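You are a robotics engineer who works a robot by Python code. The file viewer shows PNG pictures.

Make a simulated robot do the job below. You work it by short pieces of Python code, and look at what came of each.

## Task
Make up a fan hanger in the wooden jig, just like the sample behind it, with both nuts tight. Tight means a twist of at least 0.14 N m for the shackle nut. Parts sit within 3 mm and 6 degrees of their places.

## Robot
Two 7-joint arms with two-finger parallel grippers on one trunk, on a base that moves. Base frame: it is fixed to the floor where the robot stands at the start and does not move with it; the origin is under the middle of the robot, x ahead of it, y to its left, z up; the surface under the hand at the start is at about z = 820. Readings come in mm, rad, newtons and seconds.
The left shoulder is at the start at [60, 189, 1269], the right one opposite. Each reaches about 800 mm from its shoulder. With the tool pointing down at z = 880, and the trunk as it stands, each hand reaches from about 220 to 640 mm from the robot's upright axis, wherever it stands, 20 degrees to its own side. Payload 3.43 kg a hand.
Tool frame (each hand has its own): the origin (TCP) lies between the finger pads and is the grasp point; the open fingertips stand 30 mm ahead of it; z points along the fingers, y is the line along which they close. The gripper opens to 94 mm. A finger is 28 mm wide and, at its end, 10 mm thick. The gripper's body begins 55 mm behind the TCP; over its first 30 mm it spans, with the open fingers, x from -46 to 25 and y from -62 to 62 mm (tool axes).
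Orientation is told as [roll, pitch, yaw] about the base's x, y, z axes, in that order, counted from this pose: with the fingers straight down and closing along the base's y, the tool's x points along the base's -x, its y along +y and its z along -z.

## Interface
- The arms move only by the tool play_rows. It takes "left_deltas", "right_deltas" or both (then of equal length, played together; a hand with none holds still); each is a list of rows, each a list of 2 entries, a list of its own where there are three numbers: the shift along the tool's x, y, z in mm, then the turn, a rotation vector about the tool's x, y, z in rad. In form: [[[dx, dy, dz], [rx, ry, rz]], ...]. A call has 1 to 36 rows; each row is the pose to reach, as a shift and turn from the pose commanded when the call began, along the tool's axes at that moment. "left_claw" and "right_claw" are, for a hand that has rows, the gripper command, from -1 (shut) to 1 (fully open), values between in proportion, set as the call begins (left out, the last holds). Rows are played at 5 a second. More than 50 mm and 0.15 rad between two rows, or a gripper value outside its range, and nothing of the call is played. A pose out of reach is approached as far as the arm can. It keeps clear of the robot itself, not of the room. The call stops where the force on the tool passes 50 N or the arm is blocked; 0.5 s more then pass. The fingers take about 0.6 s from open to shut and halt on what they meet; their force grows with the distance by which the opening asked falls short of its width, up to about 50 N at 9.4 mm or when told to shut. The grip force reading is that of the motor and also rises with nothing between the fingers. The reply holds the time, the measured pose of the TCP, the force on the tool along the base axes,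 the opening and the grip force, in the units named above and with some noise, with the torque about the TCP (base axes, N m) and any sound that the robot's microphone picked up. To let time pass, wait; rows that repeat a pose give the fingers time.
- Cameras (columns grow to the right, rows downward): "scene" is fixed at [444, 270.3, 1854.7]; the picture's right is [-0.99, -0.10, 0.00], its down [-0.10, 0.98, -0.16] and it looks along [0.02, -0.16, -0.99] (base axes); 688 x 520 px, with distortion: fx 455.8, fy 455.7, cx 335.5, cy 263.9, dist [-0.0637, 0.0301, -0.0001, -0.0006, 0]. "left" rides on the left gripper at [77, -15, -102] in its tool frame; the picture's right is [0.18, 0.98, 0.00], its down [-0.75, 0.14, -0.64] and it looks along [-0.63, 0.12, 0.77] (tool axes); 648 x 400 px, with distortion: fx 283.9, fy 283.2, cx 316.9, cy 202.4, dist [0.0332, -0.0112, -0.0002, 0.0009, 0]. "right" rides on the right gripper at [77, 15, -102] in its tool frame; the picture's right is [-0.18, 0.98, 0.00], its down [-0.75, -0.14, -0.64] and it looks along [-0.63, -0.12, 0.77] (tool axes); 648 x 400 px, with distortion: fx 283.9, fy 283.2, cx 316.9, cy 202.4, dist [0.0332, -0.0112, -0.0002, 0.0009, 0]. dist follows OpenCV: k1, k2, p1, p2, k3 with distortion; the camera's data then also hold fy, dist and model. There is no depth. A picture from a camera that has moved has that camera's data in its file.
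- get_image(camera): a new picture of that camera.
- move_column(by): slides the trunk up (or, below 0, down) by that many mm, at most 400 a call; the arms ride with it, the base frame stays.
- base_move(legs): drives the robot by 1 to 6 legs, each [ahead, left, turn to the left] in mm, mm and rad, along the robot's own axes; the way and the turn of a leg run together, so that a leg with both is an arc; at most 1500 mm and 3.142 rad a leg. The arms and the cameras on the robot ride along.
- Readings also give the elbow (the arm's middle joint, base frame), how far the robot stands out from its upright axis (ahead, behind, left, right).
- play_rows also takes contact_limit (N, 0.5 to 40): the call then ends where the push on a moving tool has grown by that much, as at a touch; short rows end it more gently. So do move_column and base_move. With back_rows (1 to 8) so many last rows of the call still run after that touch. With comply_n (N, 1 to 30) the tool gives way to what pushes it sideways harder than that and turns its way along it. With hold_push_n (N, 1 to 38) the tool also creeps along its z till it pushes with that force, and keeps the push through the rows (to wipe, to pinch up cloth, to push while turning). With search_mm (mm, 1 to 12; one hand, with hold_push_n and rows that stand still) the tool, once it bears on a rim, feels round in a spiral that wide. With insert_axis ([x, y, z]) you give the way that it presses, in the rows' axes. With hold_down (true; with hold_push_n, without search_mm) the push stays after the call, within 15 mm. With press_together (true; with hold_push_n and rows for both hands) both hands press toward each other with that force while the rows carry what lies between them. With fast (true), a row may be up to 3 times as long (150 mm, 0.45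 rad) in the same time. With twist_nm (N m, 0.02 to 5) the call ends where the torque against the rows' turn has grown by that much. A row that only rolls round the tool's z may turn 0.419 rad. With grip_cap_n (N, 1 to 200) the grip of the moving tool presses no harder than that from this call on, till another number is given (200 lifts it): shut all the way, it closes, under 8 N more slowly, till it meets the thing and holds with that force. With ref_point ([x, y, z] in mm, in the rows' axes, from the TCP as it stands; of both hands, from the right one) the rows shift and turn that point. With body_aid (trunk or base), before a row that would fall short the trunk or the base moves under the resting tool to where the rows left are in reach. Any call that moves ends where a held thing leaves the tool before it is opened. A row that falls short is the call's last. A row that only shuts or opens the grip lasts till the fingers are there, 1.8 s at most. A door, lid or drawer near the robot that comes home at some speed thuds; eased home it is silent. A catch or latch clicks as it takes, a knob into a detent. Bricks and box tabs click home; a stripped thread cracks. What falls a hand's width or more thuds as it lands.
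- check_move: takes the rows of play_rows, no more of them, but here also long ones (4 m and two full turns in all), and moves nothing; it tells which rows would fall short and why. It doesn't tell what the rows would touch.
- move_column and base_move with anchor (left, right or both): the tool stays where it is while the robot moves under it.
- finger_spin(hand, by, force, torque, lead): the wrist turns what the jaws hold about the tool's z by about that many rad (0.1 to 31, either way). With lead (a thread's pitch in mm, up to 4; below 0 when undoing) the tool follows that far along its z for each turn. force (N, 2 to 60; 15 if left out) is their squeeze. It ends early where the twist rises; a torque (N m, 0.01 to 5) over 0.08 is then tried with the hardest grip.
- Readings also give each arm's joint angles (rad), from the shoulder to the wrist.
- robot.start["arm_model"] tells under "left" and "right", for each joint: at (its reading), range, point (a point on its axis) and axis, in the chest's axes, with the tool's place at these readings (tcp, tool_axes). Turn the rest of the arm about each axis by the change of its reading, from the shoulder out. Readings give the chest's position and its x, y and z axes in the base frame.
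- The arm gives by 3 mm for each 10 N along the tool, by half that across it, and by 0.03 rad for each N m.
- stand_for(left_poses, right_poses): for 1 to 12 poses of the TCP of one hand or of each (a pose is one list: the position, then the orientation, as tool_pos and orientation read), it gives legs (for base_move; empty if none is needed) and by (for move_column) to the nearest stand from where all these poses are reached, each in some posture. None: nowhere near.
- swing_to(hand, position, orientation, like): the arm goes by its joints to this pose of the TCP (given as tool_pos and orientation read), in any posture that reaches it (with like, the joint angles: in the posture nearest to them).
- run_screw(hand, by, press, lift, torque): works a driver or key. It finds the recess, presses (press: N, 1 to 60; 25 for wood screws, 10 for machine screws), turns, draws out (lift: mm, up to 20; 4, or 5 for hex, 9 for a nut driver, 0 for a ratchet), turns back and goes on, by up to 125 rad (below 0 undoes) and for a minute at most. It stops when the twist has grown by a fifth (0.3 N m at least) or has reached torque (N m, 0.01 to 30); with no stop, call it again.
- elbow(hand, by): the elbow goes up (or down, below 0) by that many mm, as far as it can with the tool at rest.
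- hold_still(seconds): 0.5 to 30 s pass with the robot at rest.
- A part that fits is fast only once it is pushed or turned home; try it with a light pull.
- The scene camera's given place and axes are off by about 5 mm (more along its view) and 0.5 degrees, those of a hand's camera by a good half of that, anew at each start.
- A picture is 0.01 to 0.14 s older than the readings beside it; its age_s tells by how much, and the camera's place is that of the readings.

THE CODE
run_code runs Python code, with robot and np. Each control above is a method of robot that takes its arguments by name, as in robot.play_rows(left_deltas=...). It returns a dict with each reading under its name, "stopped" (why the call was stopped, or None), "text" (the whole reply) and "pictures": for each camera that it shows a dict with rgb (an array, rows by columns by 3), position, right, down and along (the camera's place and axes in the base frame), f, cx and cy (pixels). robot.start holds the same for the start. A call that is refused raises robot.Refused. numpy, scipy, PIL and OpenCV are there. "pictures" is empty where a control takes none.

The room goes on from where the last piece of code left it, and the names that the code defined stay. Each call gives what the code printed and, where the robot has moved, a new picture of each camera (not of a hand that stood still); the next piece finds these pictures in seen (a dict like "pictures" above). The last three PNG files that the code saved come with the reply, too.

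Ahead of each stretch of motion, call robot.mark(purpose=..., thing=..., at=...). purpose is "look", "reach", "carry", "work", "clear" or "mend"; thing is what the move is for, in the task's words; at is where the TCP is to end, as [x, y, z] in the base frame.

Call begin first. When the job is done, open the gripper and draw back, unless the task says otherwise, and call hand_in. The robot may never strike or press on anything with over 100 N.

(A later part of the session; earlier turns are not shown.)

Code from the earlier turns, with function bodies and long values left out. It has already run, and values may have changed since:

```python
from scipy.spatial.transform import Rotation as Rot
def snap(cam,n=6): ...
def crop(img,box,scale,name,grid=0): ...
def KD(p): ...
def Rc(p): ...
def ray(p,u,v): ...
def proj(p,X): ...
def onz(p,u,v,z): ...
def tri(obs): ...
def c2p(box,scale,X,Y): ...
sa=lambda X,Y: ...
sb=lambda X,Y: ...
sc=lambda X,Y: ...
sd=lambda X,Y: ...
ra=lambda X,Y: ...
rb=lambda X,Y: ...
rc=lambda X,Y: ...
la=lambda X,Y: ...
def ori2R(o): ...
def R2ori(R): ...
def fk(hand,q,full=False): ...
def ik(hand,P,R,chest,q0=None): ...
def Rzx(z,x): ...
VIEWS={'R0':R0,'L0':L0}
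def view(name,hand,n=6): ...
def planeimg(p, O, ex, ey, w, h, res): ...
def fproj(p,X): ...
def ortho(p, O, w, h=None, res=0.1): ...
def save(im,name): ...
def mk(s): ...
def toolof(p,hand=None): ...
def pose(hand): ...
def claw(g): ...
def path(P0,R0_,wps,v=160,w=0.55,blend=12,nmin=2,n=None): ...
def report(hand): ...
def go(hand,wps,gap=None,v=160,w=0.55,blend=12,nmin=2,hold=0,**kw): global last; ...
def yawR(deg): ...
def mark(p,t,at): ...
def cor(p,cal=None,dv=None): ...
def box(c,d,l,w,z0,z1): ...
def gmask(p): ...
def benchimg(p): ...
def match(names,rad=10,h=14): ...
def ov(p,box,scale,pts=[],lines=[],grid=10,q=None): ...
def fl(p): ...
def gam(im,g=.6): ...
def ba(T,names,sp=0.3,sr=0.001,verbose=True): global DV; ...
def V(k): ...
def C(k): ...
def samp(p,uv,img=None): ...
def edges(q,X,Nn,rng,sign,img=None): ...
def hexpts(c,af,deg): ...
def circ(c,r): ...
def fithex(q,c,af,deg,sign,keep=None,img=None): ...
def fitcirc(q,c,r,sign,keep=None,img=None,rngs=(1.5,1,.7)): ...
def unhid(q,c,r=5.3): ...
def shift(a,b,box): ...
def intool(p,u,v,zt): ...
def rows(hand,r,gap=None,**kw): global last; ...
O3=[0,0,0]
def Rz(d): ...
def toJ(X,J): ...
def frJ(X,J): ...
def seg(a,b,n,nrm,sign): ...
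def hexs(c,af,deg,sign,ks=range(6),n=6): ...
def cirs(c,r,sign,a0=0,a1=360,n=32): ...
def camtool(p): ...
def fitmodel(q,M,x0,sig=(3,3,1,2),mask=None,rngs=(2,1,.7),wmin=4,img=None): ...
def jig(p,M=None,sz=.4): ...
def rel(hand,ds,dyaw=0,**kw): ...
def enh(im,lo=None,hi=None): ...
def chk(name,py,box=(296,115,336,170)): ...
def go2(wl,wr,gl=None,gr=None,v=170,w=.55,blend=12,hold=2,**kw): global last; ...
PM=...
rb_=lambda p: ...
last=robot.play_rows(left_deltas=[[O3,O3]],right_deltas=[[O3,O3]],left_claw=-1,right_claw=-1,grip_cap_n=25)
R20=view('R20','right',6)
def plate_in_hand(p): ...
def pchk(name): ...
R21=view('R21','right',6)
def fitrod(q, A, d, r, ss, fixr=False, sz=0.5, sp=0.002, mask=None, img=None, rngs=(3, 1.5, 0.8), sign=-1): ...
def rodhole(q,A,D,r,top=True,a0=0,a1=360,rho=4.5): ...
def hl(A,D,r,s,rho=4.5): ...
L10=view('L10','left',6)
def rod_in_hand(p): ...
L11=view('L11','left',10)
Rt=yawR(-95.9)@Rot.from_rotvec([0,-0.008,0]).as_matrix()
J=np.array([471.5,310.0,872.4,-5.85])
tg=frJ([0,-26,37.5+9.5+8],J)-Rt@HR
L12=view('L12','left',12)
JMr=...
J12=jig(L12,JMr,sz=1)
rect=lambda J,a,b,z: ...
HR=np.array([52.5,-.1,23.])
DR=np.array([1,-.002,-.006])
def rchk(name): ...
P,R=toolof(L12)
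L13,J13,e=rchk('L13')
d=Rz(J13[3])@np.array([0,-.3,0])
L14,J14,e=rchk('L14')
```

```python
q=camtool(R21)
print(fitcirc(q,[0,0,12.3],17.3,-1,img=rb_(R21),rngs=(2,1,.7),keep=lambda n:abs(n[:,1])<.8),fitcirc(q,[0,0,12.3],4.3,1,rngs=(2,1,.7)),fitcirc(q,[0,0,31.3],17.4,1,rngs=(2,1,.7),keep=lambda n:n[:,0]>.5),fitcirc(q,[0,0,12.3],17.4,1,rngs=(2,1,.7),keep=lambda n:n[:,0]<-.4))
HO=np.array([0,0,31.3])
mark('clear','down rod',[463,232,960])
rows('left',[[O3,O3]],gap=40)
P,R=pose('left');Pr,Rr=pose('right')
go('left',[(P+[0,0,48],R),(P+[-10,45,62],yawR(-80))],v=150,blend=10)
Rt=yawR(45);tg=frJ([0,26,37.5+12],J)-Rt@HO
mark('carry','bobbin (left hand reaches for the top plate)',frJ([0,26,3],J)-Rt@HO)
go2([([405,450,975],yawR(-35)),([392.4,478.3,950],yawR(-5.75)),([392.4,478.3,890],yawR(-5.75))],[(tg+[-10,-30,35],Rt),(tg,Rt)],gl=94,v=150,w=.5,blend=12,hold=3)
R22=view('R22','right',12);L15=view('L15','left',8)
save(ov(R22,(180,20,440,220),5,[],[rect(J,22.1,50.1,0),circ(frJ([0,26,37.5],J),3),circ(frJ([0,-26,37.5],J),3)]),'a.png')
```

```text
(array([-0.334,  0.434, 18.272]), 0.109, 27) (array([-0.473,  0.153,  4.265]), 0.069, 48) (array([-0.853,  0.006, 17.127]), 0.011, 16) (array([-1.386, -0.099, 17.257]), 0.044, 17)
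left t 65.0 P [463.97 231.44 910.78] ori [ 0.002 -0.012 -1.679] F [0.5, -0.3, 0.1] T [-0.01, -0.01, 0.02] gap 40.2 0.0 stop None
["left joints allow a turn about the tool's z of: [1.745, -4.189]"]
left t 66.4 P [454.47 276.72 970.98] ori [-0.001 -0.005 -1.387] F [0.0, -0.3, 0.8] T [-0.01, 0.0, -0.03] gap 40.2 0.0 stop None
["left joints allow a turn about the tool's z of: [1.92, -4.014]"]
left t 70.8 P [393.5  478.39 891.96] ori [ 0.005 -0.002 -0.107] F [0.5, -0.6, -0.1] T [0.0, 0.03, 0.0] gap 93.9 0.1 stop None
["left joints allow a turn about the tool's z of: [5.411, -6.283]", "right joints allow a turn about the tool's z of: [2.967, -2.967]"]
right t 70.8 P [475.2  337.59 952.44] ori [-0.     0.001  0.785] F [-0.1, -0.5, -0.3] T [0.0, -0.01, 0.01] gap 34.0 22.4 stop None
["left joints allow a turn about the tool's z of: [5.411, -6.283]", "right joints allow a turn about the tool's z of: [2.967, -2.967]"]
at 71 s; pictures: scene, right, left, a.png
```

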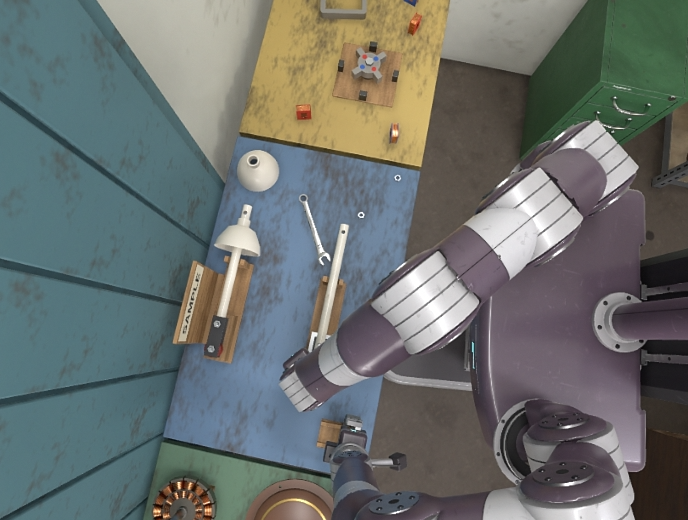

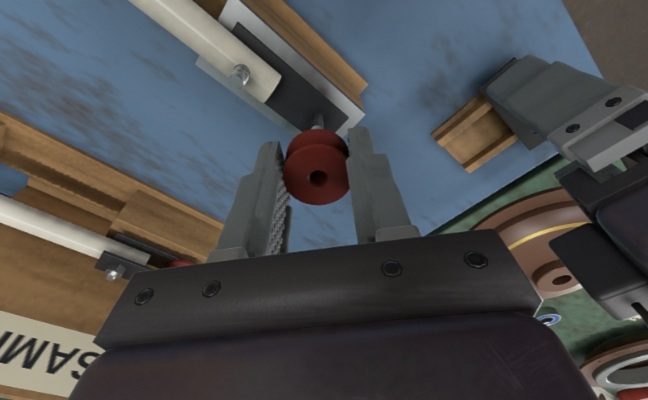

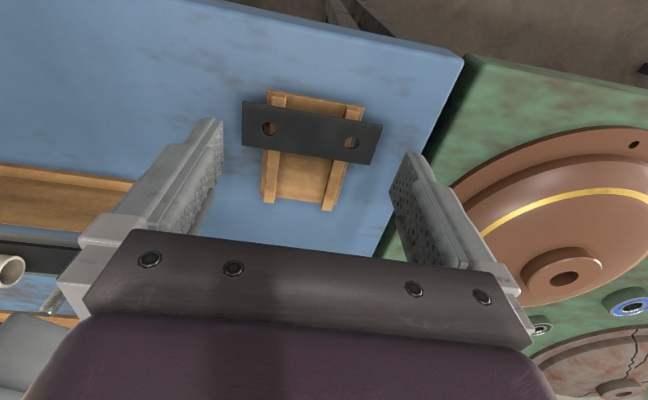

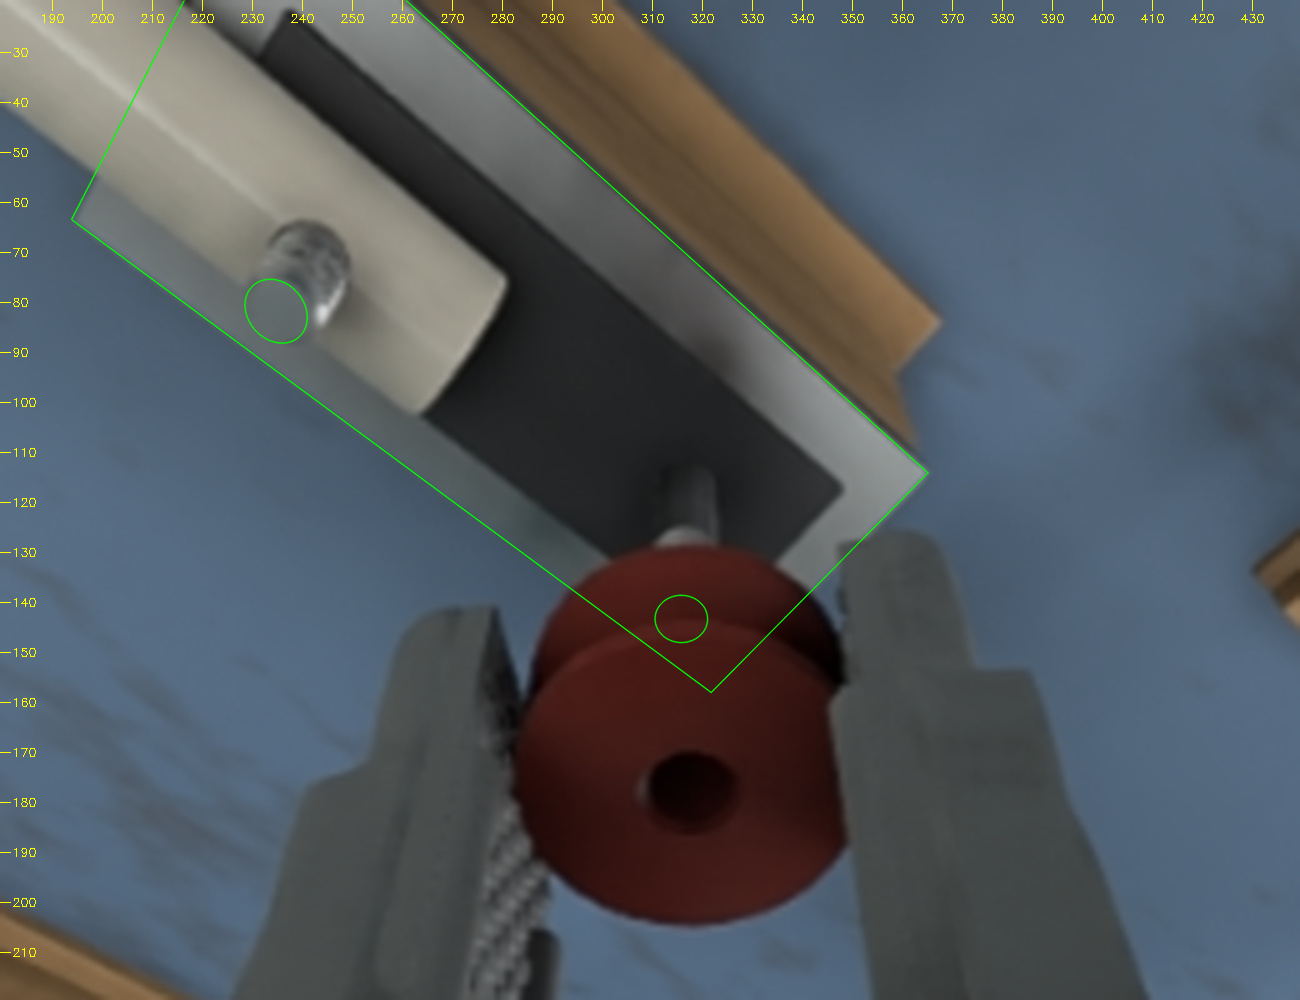

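```python
print(intool(R22,317.5,143.3,12.3),intool(R22,317.5,204.5,12.3),intool(R22,317.5,169.8,12.3),intool(R22,317.5,186.5,12.3))
HO=np.array([-1.15,0,31.3])
JMo=[seg([-22.1,-46,0],[-22.1,46,0],24,[-1,0,0],-1),seg([22.1,-44,0],[22.1,20,0],16,[1,0,0],0),seg([-20,-50.1,0],[-11,-50.1,0],6,[0,-1,0],-1),seg([-20,50.1,0],[-10,50.1,0],8,[0,1,0],-1)]
def ochk(name):
    p=view(name,'right',10) if name not in VIEWS else VIEWS[name];x,r,n=fitmodel(cor(p),JMo,J,(3,3,1,2),None,rngs=(3,1.5,.7),img=p['rgb'][...,0].astype(np.float32));print('jig',x,r,n)
    P,R=toolof(p);e=toJ(P+R@HO,x)-[0,26,0];print('bobbin in jig',e)
    save(gam(ov(p,(180,0,400,220),5,[],[rect(x,22.1,50.1,0),circ(frJ([0,26,37.5],x),3),circ(frJ([0,-26,37.5],x),3),circ(frJ([0,26,2.5],x),4)]),.7),'a.png');return p,x,e
p,Jn,e=ochk('R22')
d=Rz(Jn[3])@np.array([-e[0],-e[1],0])*.8;h=e[2]-37.5-2.5
rel('right',[d*s+[0,0,-h*t] for s,t in[(.4,.25),(.8,.6),(1,.87),(1,1),(1,1),(1,1)]],contact_limit=4)
R23,Jn,e=ochk('R23')
```

```text
[17.807  3.559 12.3  ] [-18.127  -3.183  12.3  ] [ 3.734  0.921 12.3  ] [-6.244 -0.952 12.3  ]
jig [471.581 310.356 872.195  -5.79 ] 0.045 50
bobbin in jig [ 1.574  2.327 48.946]
right t 72.2 P [473.36 333.64 943.44] ori [-0.001 -0.     0.782] F [-0.3, -0.1, 0.3] T [0.0, 0.01, 0.0] gap 34.0 22.6 stop None
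["right joints allow a turn about the tool's z of: [2.967, -2.967]"]
jig [471.519 309.245 871.802  -5.923] 0.041 47
bobbin in jig [ 0.076 -0.666 40.342]
at 72 s; pictures: scene, right, a.png
```

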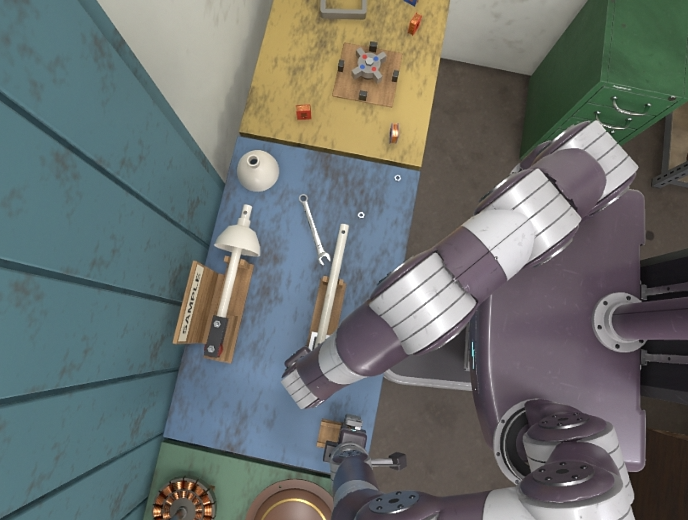

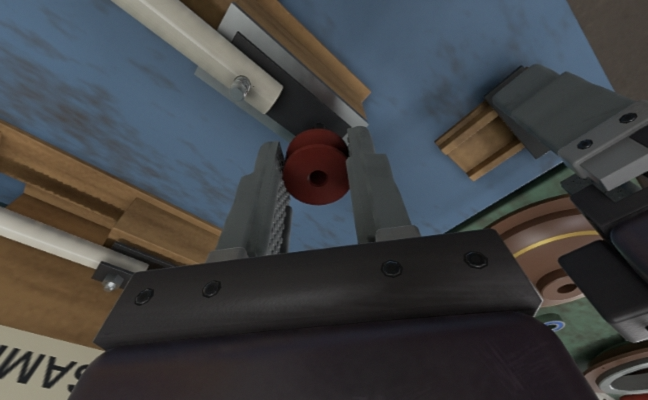

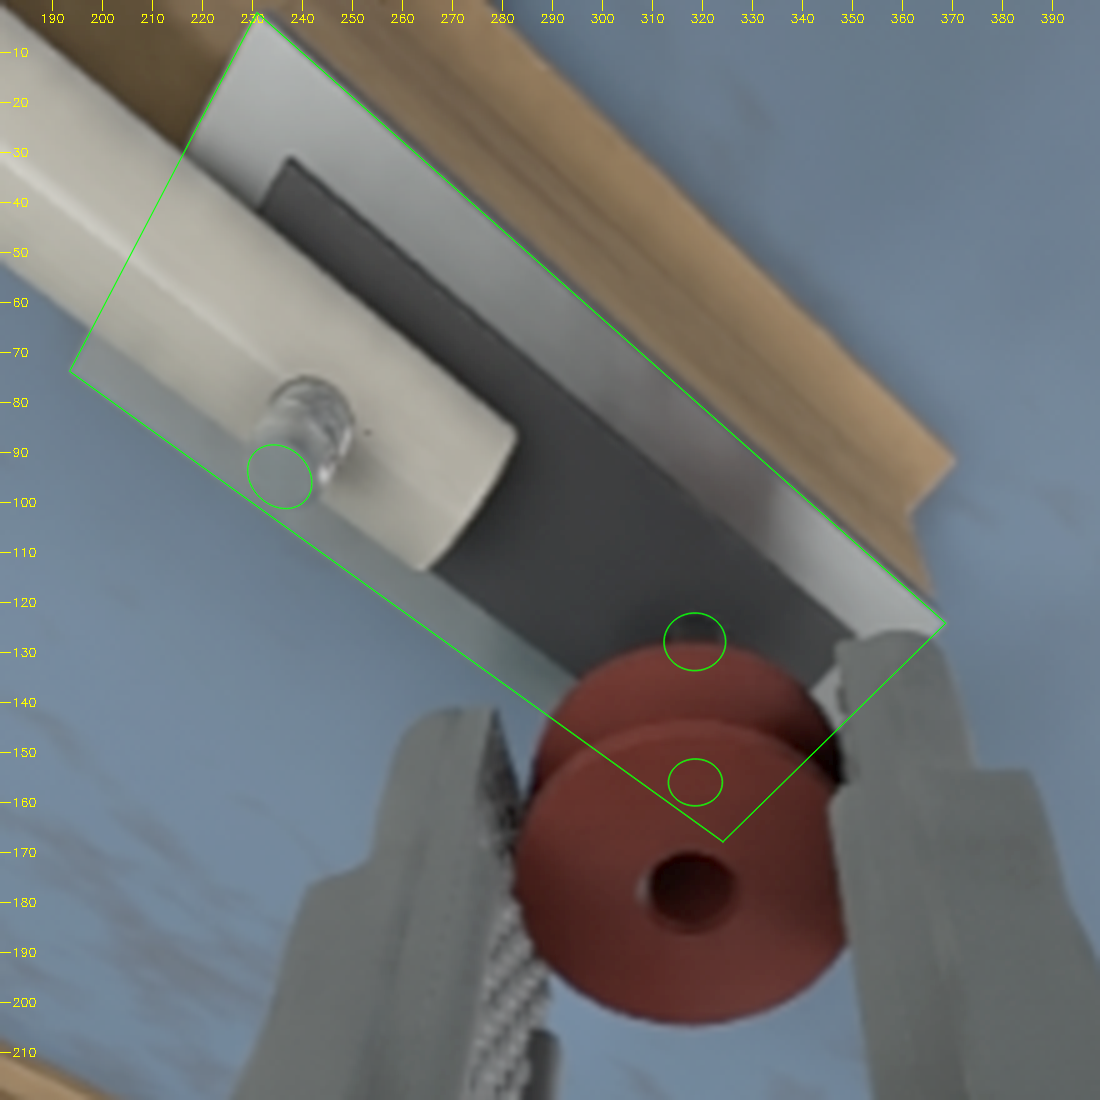

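```python
d=Rz(Jn[3])@np.array([-.1,.25,0])
rel('right',[d+[0,0,-z] for z in(1.3,2.6,4,5.6,8,11.5,16,20.5,25,29,32.5,35,36.6,37.8,39,40)],contact_limit=4)
R24,Jn,e=ochk('R24')
```

```text
right t 76.0 P [472.42 336.17 906.77] ori [ 0.    -0.001  0.782] F [0.4, -0.2, 0.4] T [0.01, -0.01, -0.01] gap 34.0 22.1 stop stopped in row 16 (right hand): the force on the tool changed by as much as was asked; the commanded pose now lies on the row's line, as far along as the tool got
["right joints allow a turn about the tool's z of: [2.967, -2.967]", "stopped in row 16 (right hand): the force on the tool changed by as much as was asked; the commanded pose now lies on the row's line, as far along as the tool got"]
jig [471.057 310.861 872.35   -5.746] 0.061 31
bobbin in jig [-0.432  0.227  3.122]
at 76 s; pictures: scene, right, a.png
```

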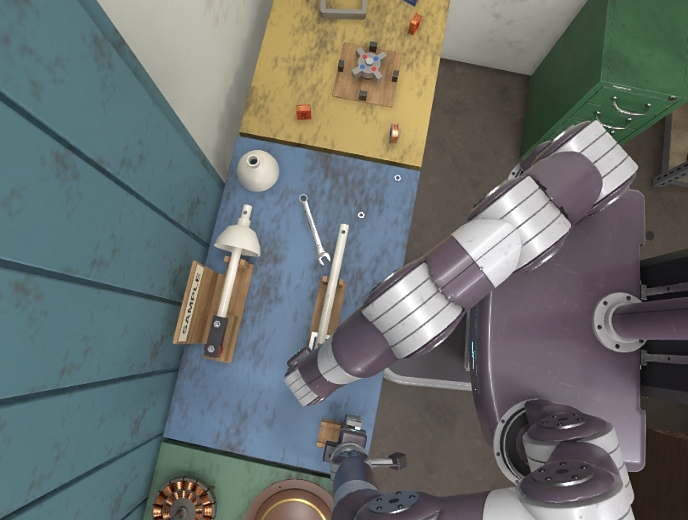

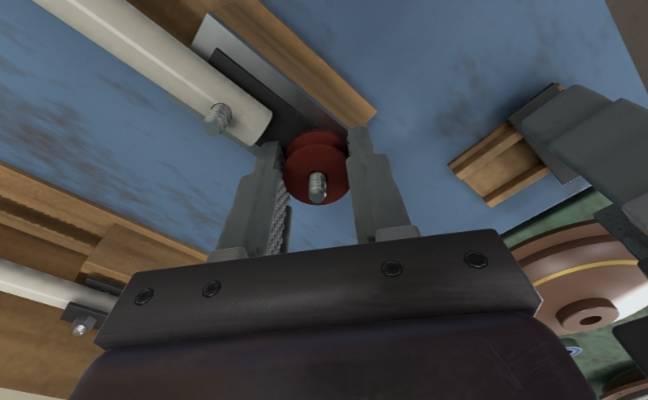

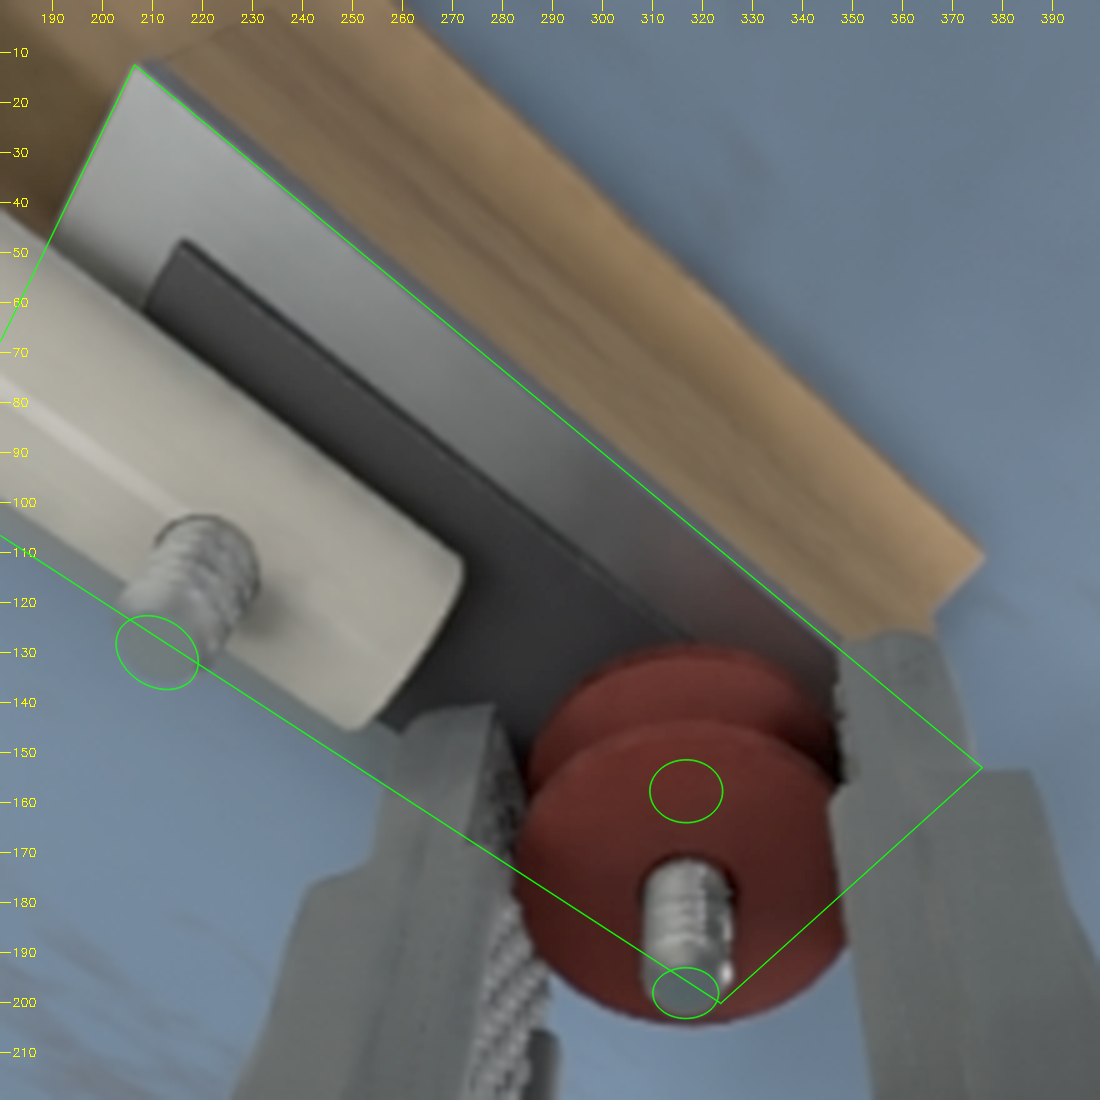

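```python
for k in('R11','R12','R2','R21'):
    print(k,[fithex(C(k),np.array([405.6,-19.3,826]),13,a0,0) for a0 in(25,)])
for k in('R0','R1'):
    print(k,[fithex(C(k),np.array([328.2,-117.6,826]),13,a0,-1) for a0 in(-10,)])
save(np.hstack([ortho(C(k),c,26,res=.08) for k,c in[('R11',[405.6,-19.3,826]),('R12',[405.6,-19.3,826]),('R21',[405.6,-19.3,826]),('R0',[328.2,-117.6,826])]]),'a.png')
PL2,*r=fitmodel(C('L15'),PM,[392.4,478.5,833.3,-5.8],(3,3,2,3),rngs=(3,1.5,.7));print(PL2,r,pose('left')[0])
crop(R20['rgb'],(500,190,648,280),9,'b.png')
crop(L11['rgb'],(400,150,500,270),9,'c.png')
```

```text
R11 [(array([405.497, -18.334,  13.14 ,  15.231]), 0.052, 42)]
R12 [(array([406.269, -18.809,  13.114,  15.607]), 0.048, 42)]
R2 [(array([404.892, -18.189,  13.129,  13.797]), 0.053, 42)]
R21 [(array([405.898, -19.407,  13.188,  15.748]), 0.054, 42)]
R0 [(array([ 327.195, -117.6  ,   13.069,  -11.005]), 0.046, 42)]
R1 [(array([ 328.623, -116.966,   13.364,  -11.691]), 0.074, 42)]
[393.949 477.206 833.598  -5.82 ] [0.056, 46] [393.489 478.391 891.952]
at 76 s; pictures: a.png, b.png, c.png
```

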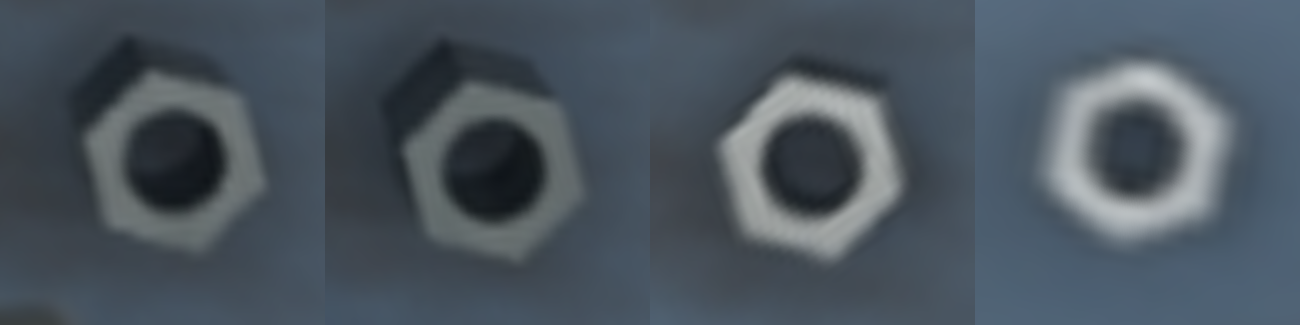

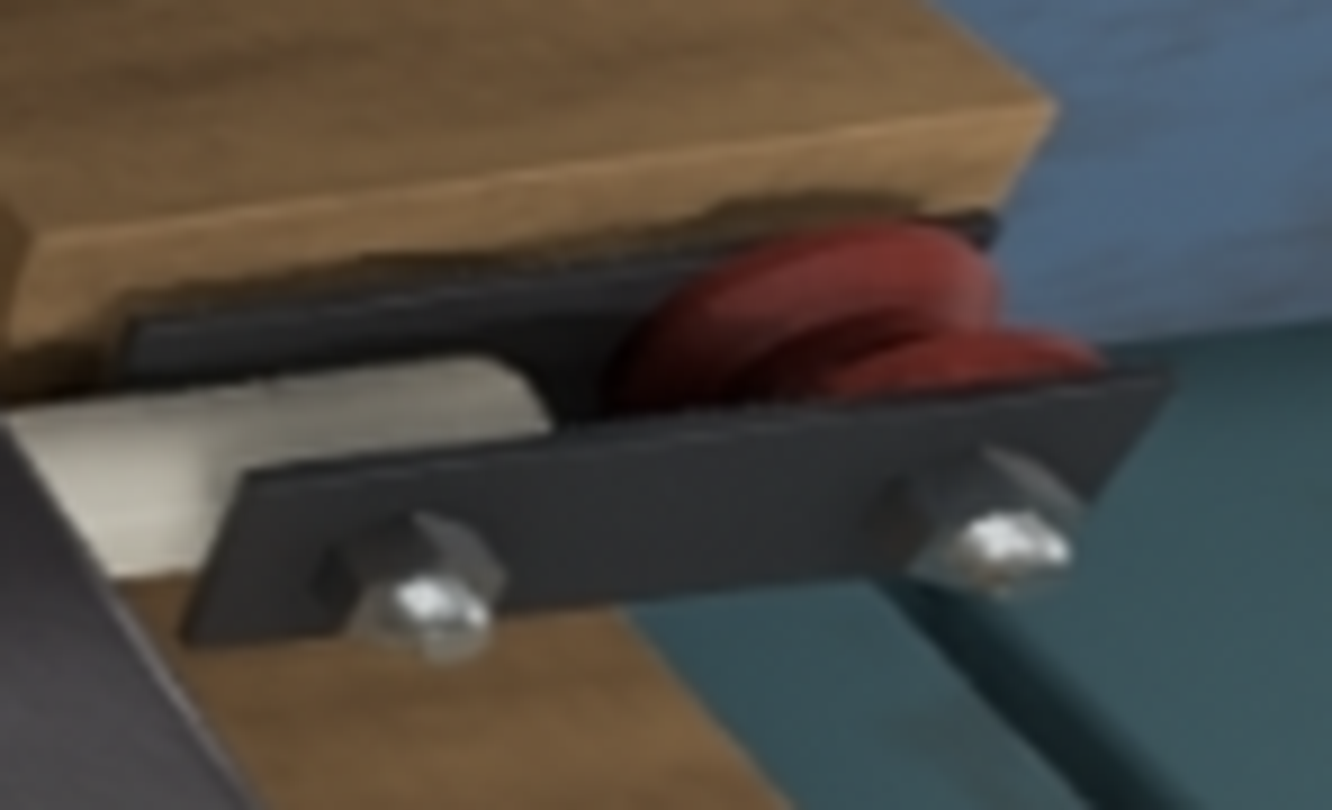

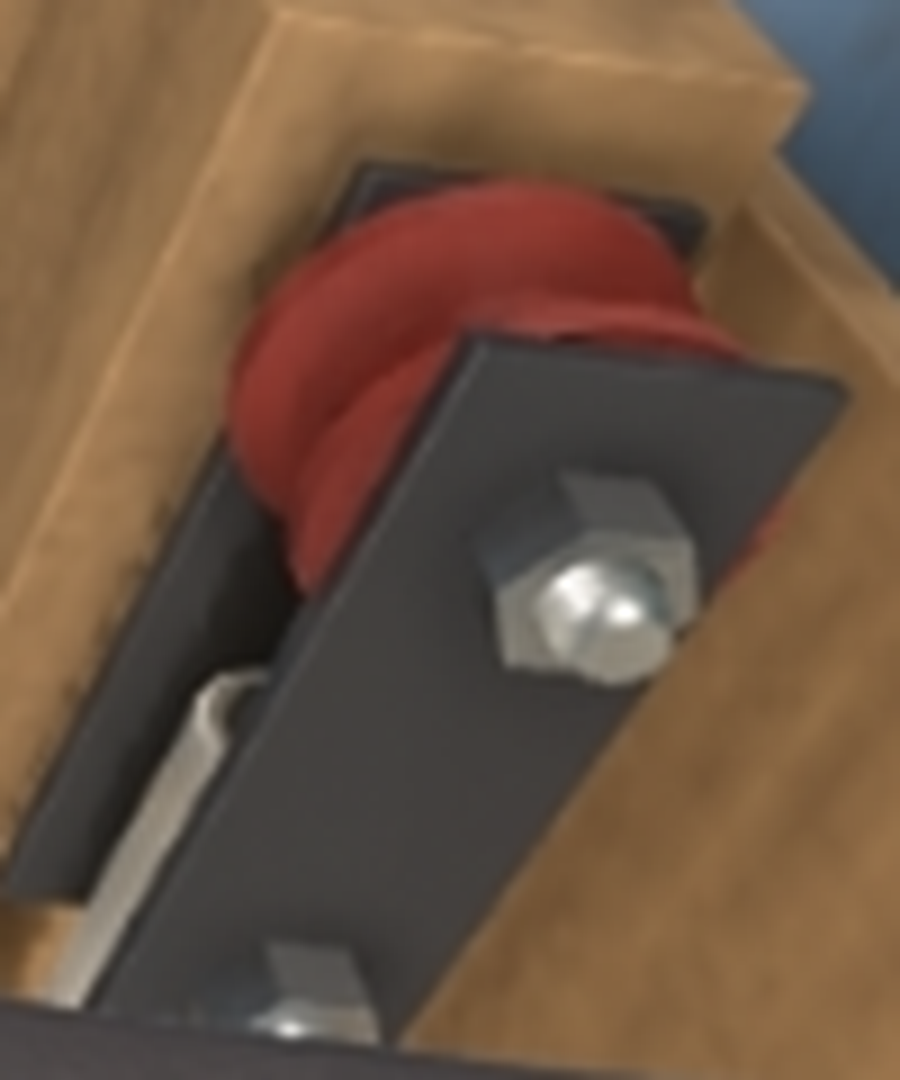

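```python
mark('clear','bobbin',[472,336,955])
rows('right',[[O3,O3]],gap=42)
P,R=pose('right')
go('right',[(P+[0,0,44],R),(P+[-10,-30,56],yawR(49))],v=150,blend=8)
mark('reach','top shackle plate (left hand) and first nut (right hand)',[393.8,477.4,858.6])
go2([([393.8,477.4,870],yawR(-5.82)),([393.8,477.4,858.8],yawR(-5.82))],[([408,0,950],yawR(75.4)),([405.7,-18.9,925],yawR(75.4)),([405.7,-18.9,872],yawR(75.4))],gr=26,v=170,blend=10,hold=3)
L16=view('L16','left',8);R25=view('R25','right',12)
x,*r=fitmodel(C('L16'),PM,PL2,(3,3,2,3),gmask(L16),rngs=(3,1.5,.7));P,R=toolof(L16);print(x,r,R.T@(x[:3]-P),np.degrees(R2ori(R)[2]))
h=fithex(C('R25'),np.array([405.7,-18.9,826]),13,15.4,0);print(h)
```

```text
right t 76.6 P [472.43 335.97 906.77] ori [0.    0.    0.782] F [0.1, 0.5, 0.3] T [-0.02, 0.03, -0.01] gap 41.8 0.1 stop None
["right joints allow a turn about the tool's z of: [2.967, -2.967]"]
right t 77.7 P [463.28 305.81 962.21] ori [ 0.005 -0.002  0.858] F [0.8, 0.4, 0.7] T [0.01, 0.05, -0.02] gap 41.8 0.1 stop None
["right joints allow a turn about the tool's z of: [3.142, -2.793]"]
left t 81.4 P [391.83 479.23 858.89] ori [ 0.006 -0.003 -0.106] F [-0.8, 0.0, 0.0] T [0.03, 0.0, -0.02] gap 93.9 0.1 stop None
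["left joints allow a turn about the tool's z of: [5.411, -6.283]", "right joints allow a turn about the tool's z of: [4.363, -4.363]"]
right t 81.4 P [407.87 -21.61 874.46] ori [-0.002  0.005  1.315] F [0.3, 0.2, 0.7] T [0.01, 0.0, -0.03] gap 27.3 0.1 stop None
["left joints allow a turn about the tool's z of: [5.411, -6.283]", "right joints allow a turn about the tool's z of: [4.363, -4.363]"]
[392.804 479.446 833.779  -5.845] [0.074, 32] [-0.881  0.173 25.116] -6.0512653828805485
(array([406.908, -19.244,  13.18 ,  14.275]), 0.04, 42)
at 81 s; pictures: scene, right, left
```

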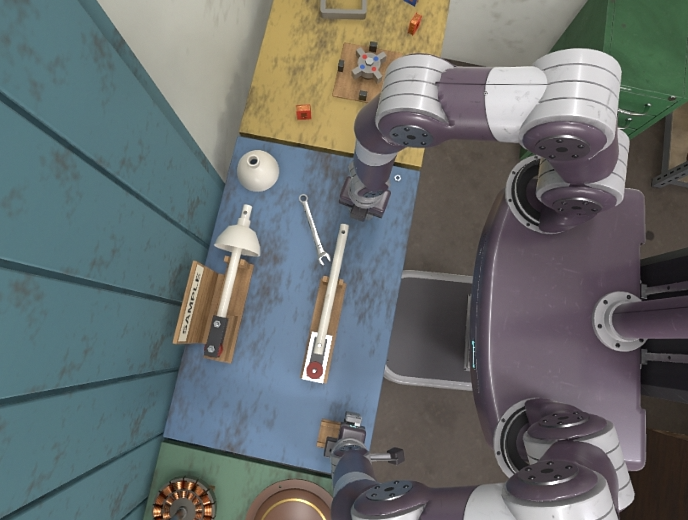

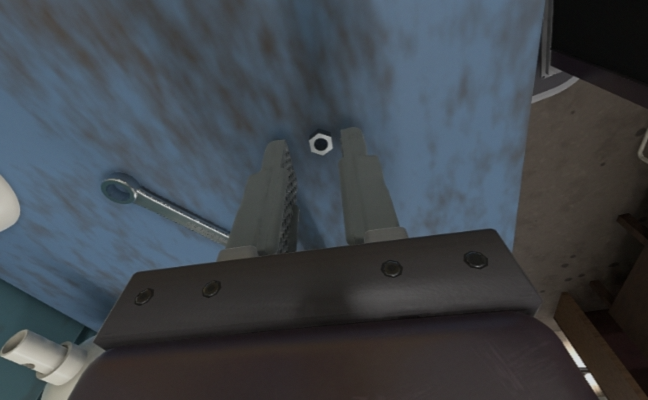

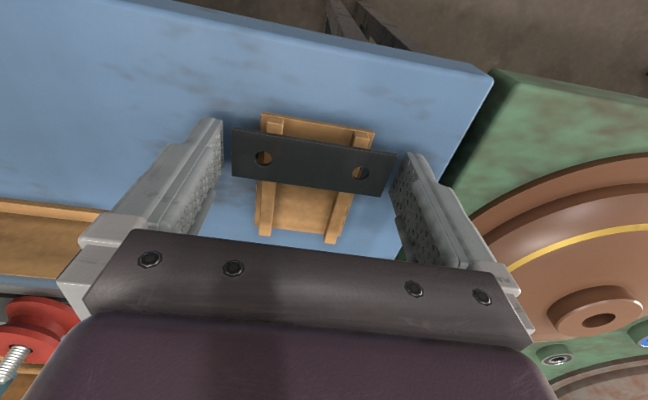

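```python
rows('left',[[O3,O3]],gap=0,grip_cap_n=25)
assert 82<last['left_finger_gap']<85
HP=np.array([-.9,.2,25.1]);Rt=yawR(-5.95);tg=frJ([0,0,37.5+2.5+9],J)-Rt@HP
mark('carry','top shackle plate',frJ([0,0,27],J)-Rt@HP)
Pl,_=pose('left')
go2([(Pl+[0,0,55],Rt),(Pl+[15,-35,102],Rt),(tg+[0,4,16],Rt),(tg,Rt)],[([407.1,-19.7,853.5],yawR(75))],gr=22,v=150,blend=10,hold=3)
L17=view('L17','left',12);R26=view('R26','right',12)
JM3=[seg([-22.1,-46,0],[-22.1,46,0],24,[-1,0,0],-1),seg([-21,-50.1,0],[-11,-50.1,0],8,[0,-1,0],-1),seg([-21,50.15,0],[-8,50.15,0],8,[0,1,0],-1)]
HP,dy=plate_in_hand(L17)
L17,J17,e=pchk('L17')
h=fithex(C('R26'),np.array([406.5,-19.2,826]),13,15,0);P,R=toolof(R26);print(h,R.T@(np.r_[h[0][:2],826]-P))
```

```text
left t 82.5 P [392.24 478.8  856.99] ori [-0.     0.    -0.099] F [0.5, -0.2, 0.0] T [0.01, -0.02, 0.02] gap 83.1 24.6 stop None
["left joints allow a turn about the tool's z of: [5.411, -6.283]"]
left t 85.2 P [470.85 307.06 947.38] ori [ 0.002 -0.003 -0.106] F [0.3, 0.0, -0.2] T [-0.01, -0.01, 0.02] gap 83.1 24.7 stop None
["left joints allow a turn about the tool's z of: [3.142, -2.793]", "right joints allow a turn about the tool's z of: [6.283, -4.363]"]
right t 85.2 P [408.5  -20.02 854.73] ori [-0.002  0.004  1.315] F [0.8, -0.5, -0.1] T [0.03, 0.01, 0.02] gap 22.2 0.0 stop None
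["left joints allow a turn about the tool's z of: [3.142, -2.793]", "right joints allow a turn about the tool's z of: [6.283, -4.363]"]
plate in tool [-0.212  0.171 23.92 ] [0.05, 73] 0.3544846957519212
jig [472.478 308.677 873.166  -5.808] 0.048 40
plate in jig [-1.168 -1.562 50.291] 0.09051670506824916
(array([406.45 , -19.782,  13.096,  15.751]), 0.053, 42) [ 0.175  2.104 28.728]
at 85 s; pictures: scene, right, left, a.png
```

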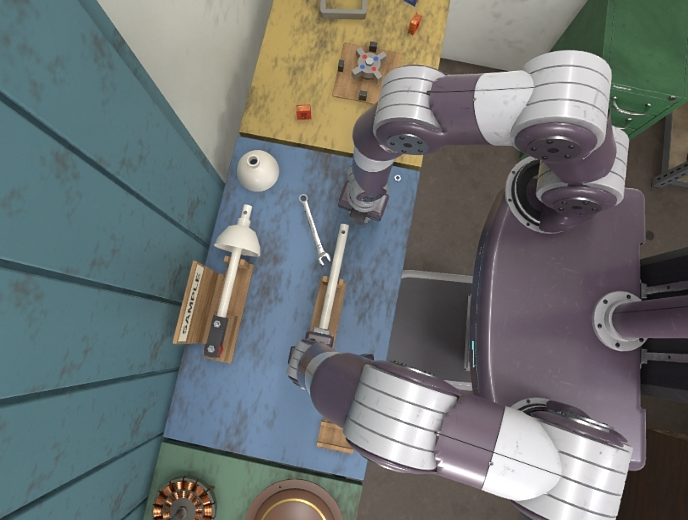

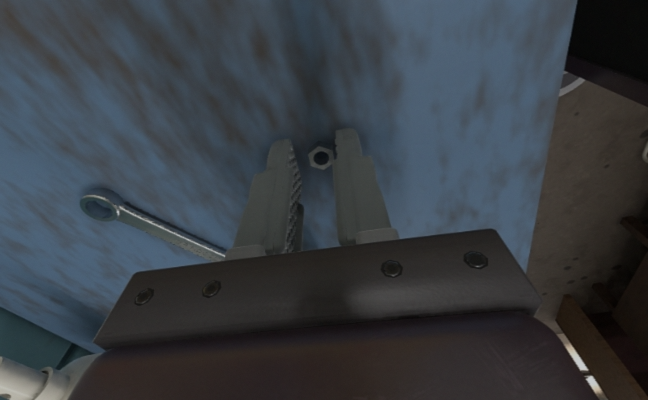

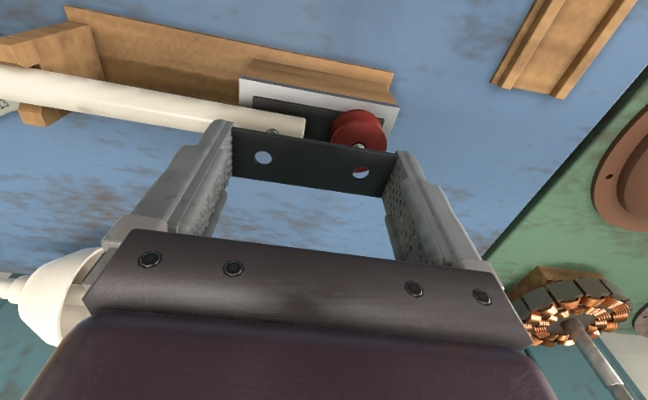

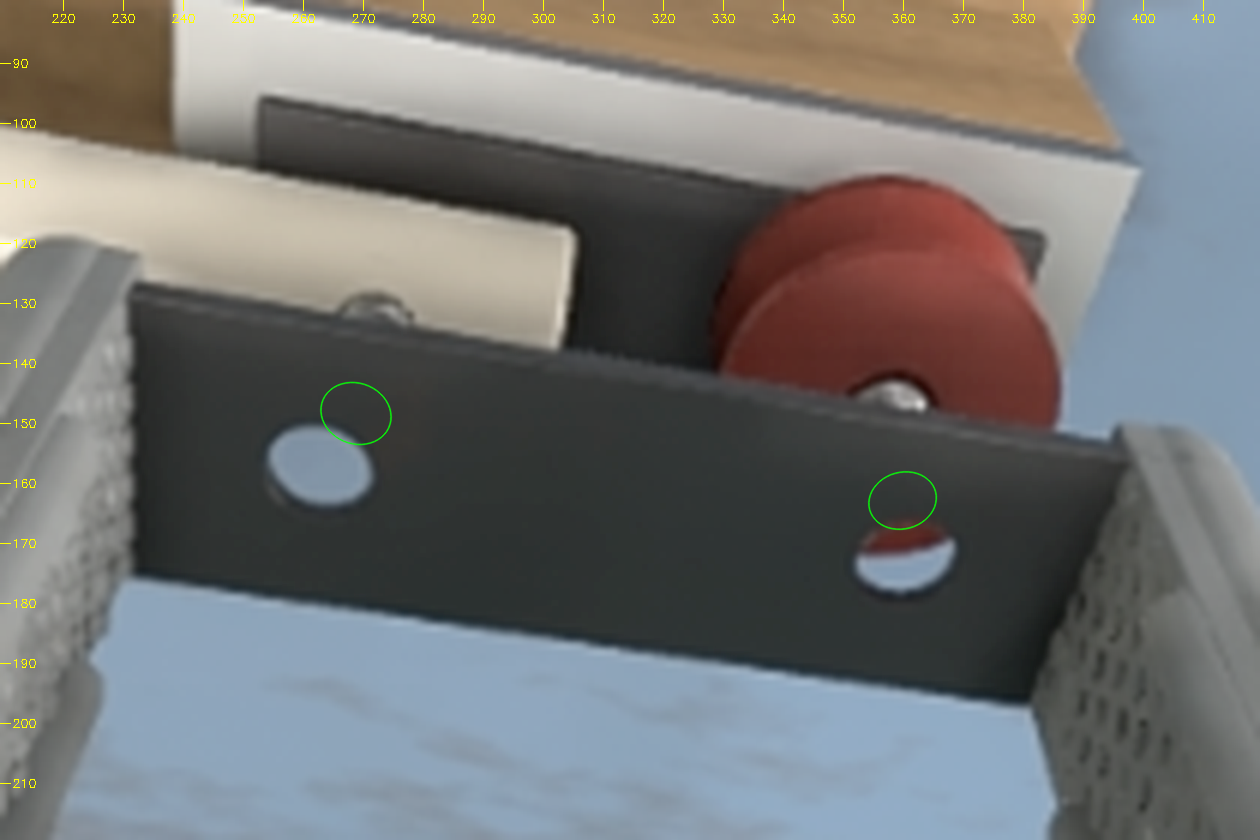

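```python
d=Rz(J17[3])@np.array([-e[0]-.2,-e[1],0])*.7;h=e[2]-37.5-2.5-1.8
rel('left',[d*s+[0,0,-h*t] for s,t in[(.4,.25),(.8,.6),(1,.87),(1,1),(1,1),(1,1)]],contact_limit=4)
L18,J18,e=pchk('L18')
```

```text
left t 86.8 P [471.32 309.68 938.76] ori [ 0.002 -0.003 -0.106] F [0.1, -0.5, 0.1] T [-0.01, -0.02, -0.02] gap 83.1 24.0 stop None
["left joints allow a turn about the tool's z of: [3.142, -2.793]"]
jig [471.658 310.3   872.534  -5.712] 0.048 40
plate in jig [ 0.011 -0.448 42.303] 0.009009409968198767
at 87 s; pictures: scene, left, a.png
```

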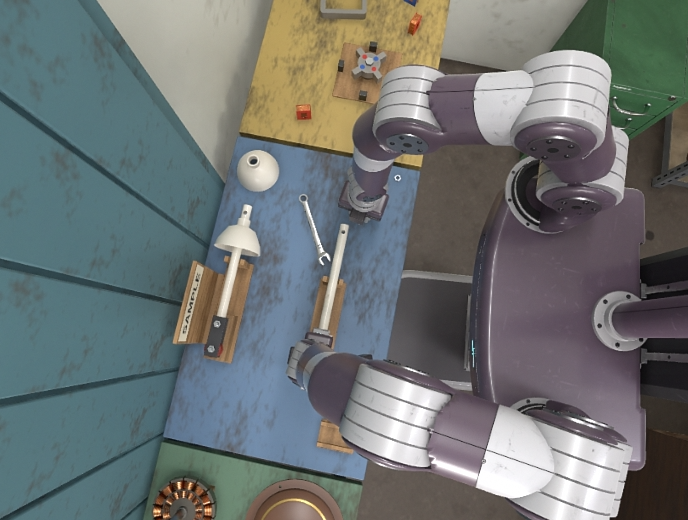

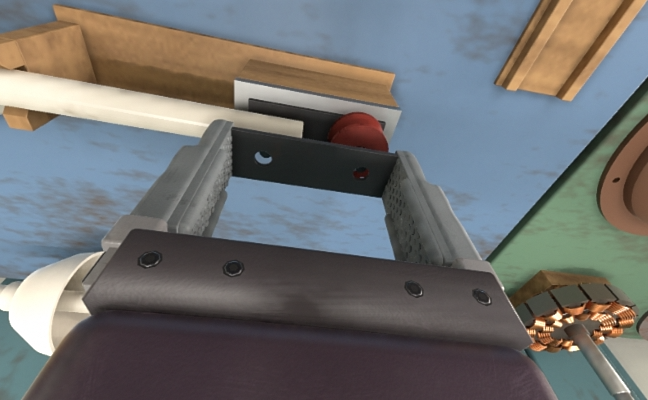

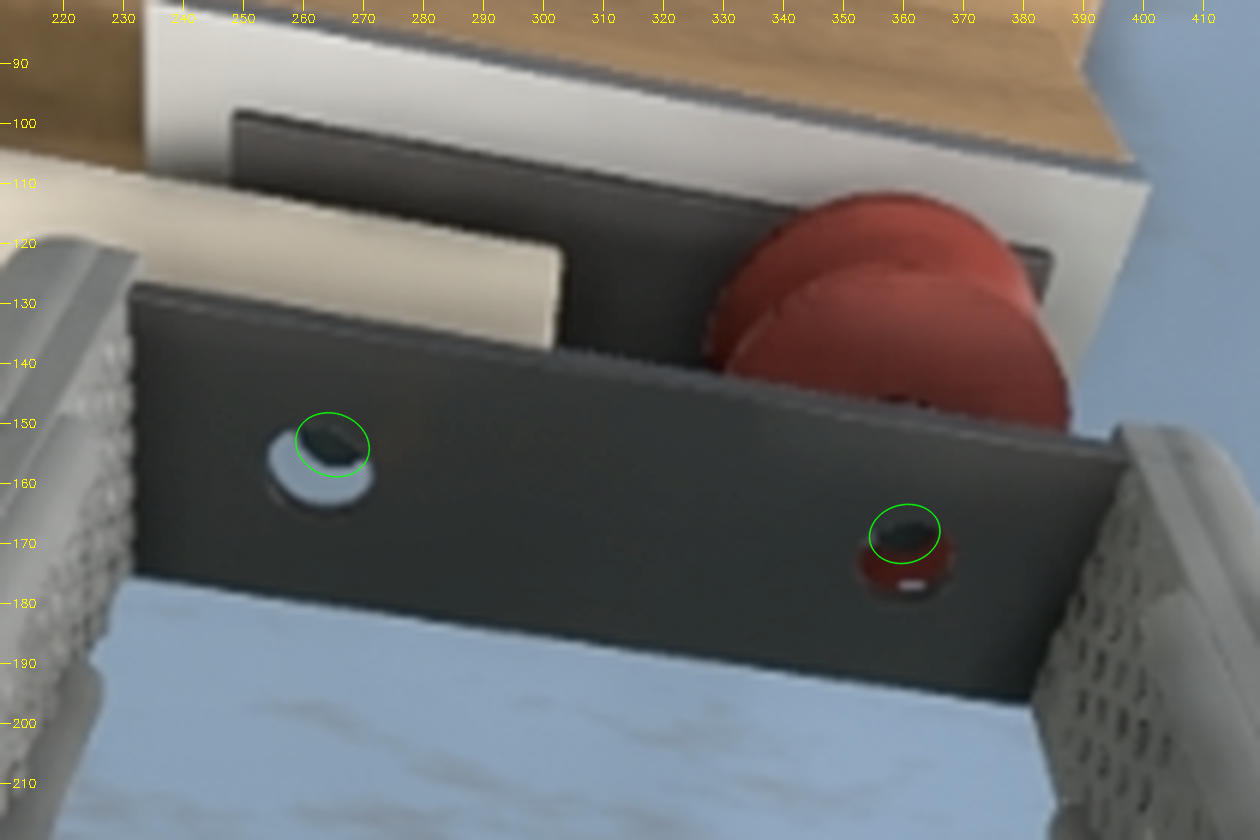

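```python
d=Rz(J18[3])@np.array([-.4,.3,0])
rel('left',[d+[0,0,-z] for z in(1.2,2.4,3.7,5.2,7,9,10.8,12.2,13.4,14.2)],contact_limit=3.5)
L19,J19,e=pchk('L19')
```

```text
left t 89.8 P [470.92 309.72 926.27] ori [ 0.002 -0.002 -0.107] F [1.1, -0.8, -0.6] T [0.02, 0.0, 0.0] gap 83.1 24.2 stop stopped in row 10 (left hand): the force on the tool changed by as much as was asked; the commanded pose now lies on the row's line, as far along as the tool got
["left joints allow a turn about the tool's z of: [3.142, -2.793]", "stopped in row 10 (left hand): the force on the tool changed by as much as was asked; the commanded pose now lies on the row's line, as far along as the tool got"]
jig [471.313 309.775 872.606  -5.807] 0.049 37
plate in jig [-0.132  0.112 29.746] 0.03386783003207494
at 90 s; pictures: scene, left, a.png
```

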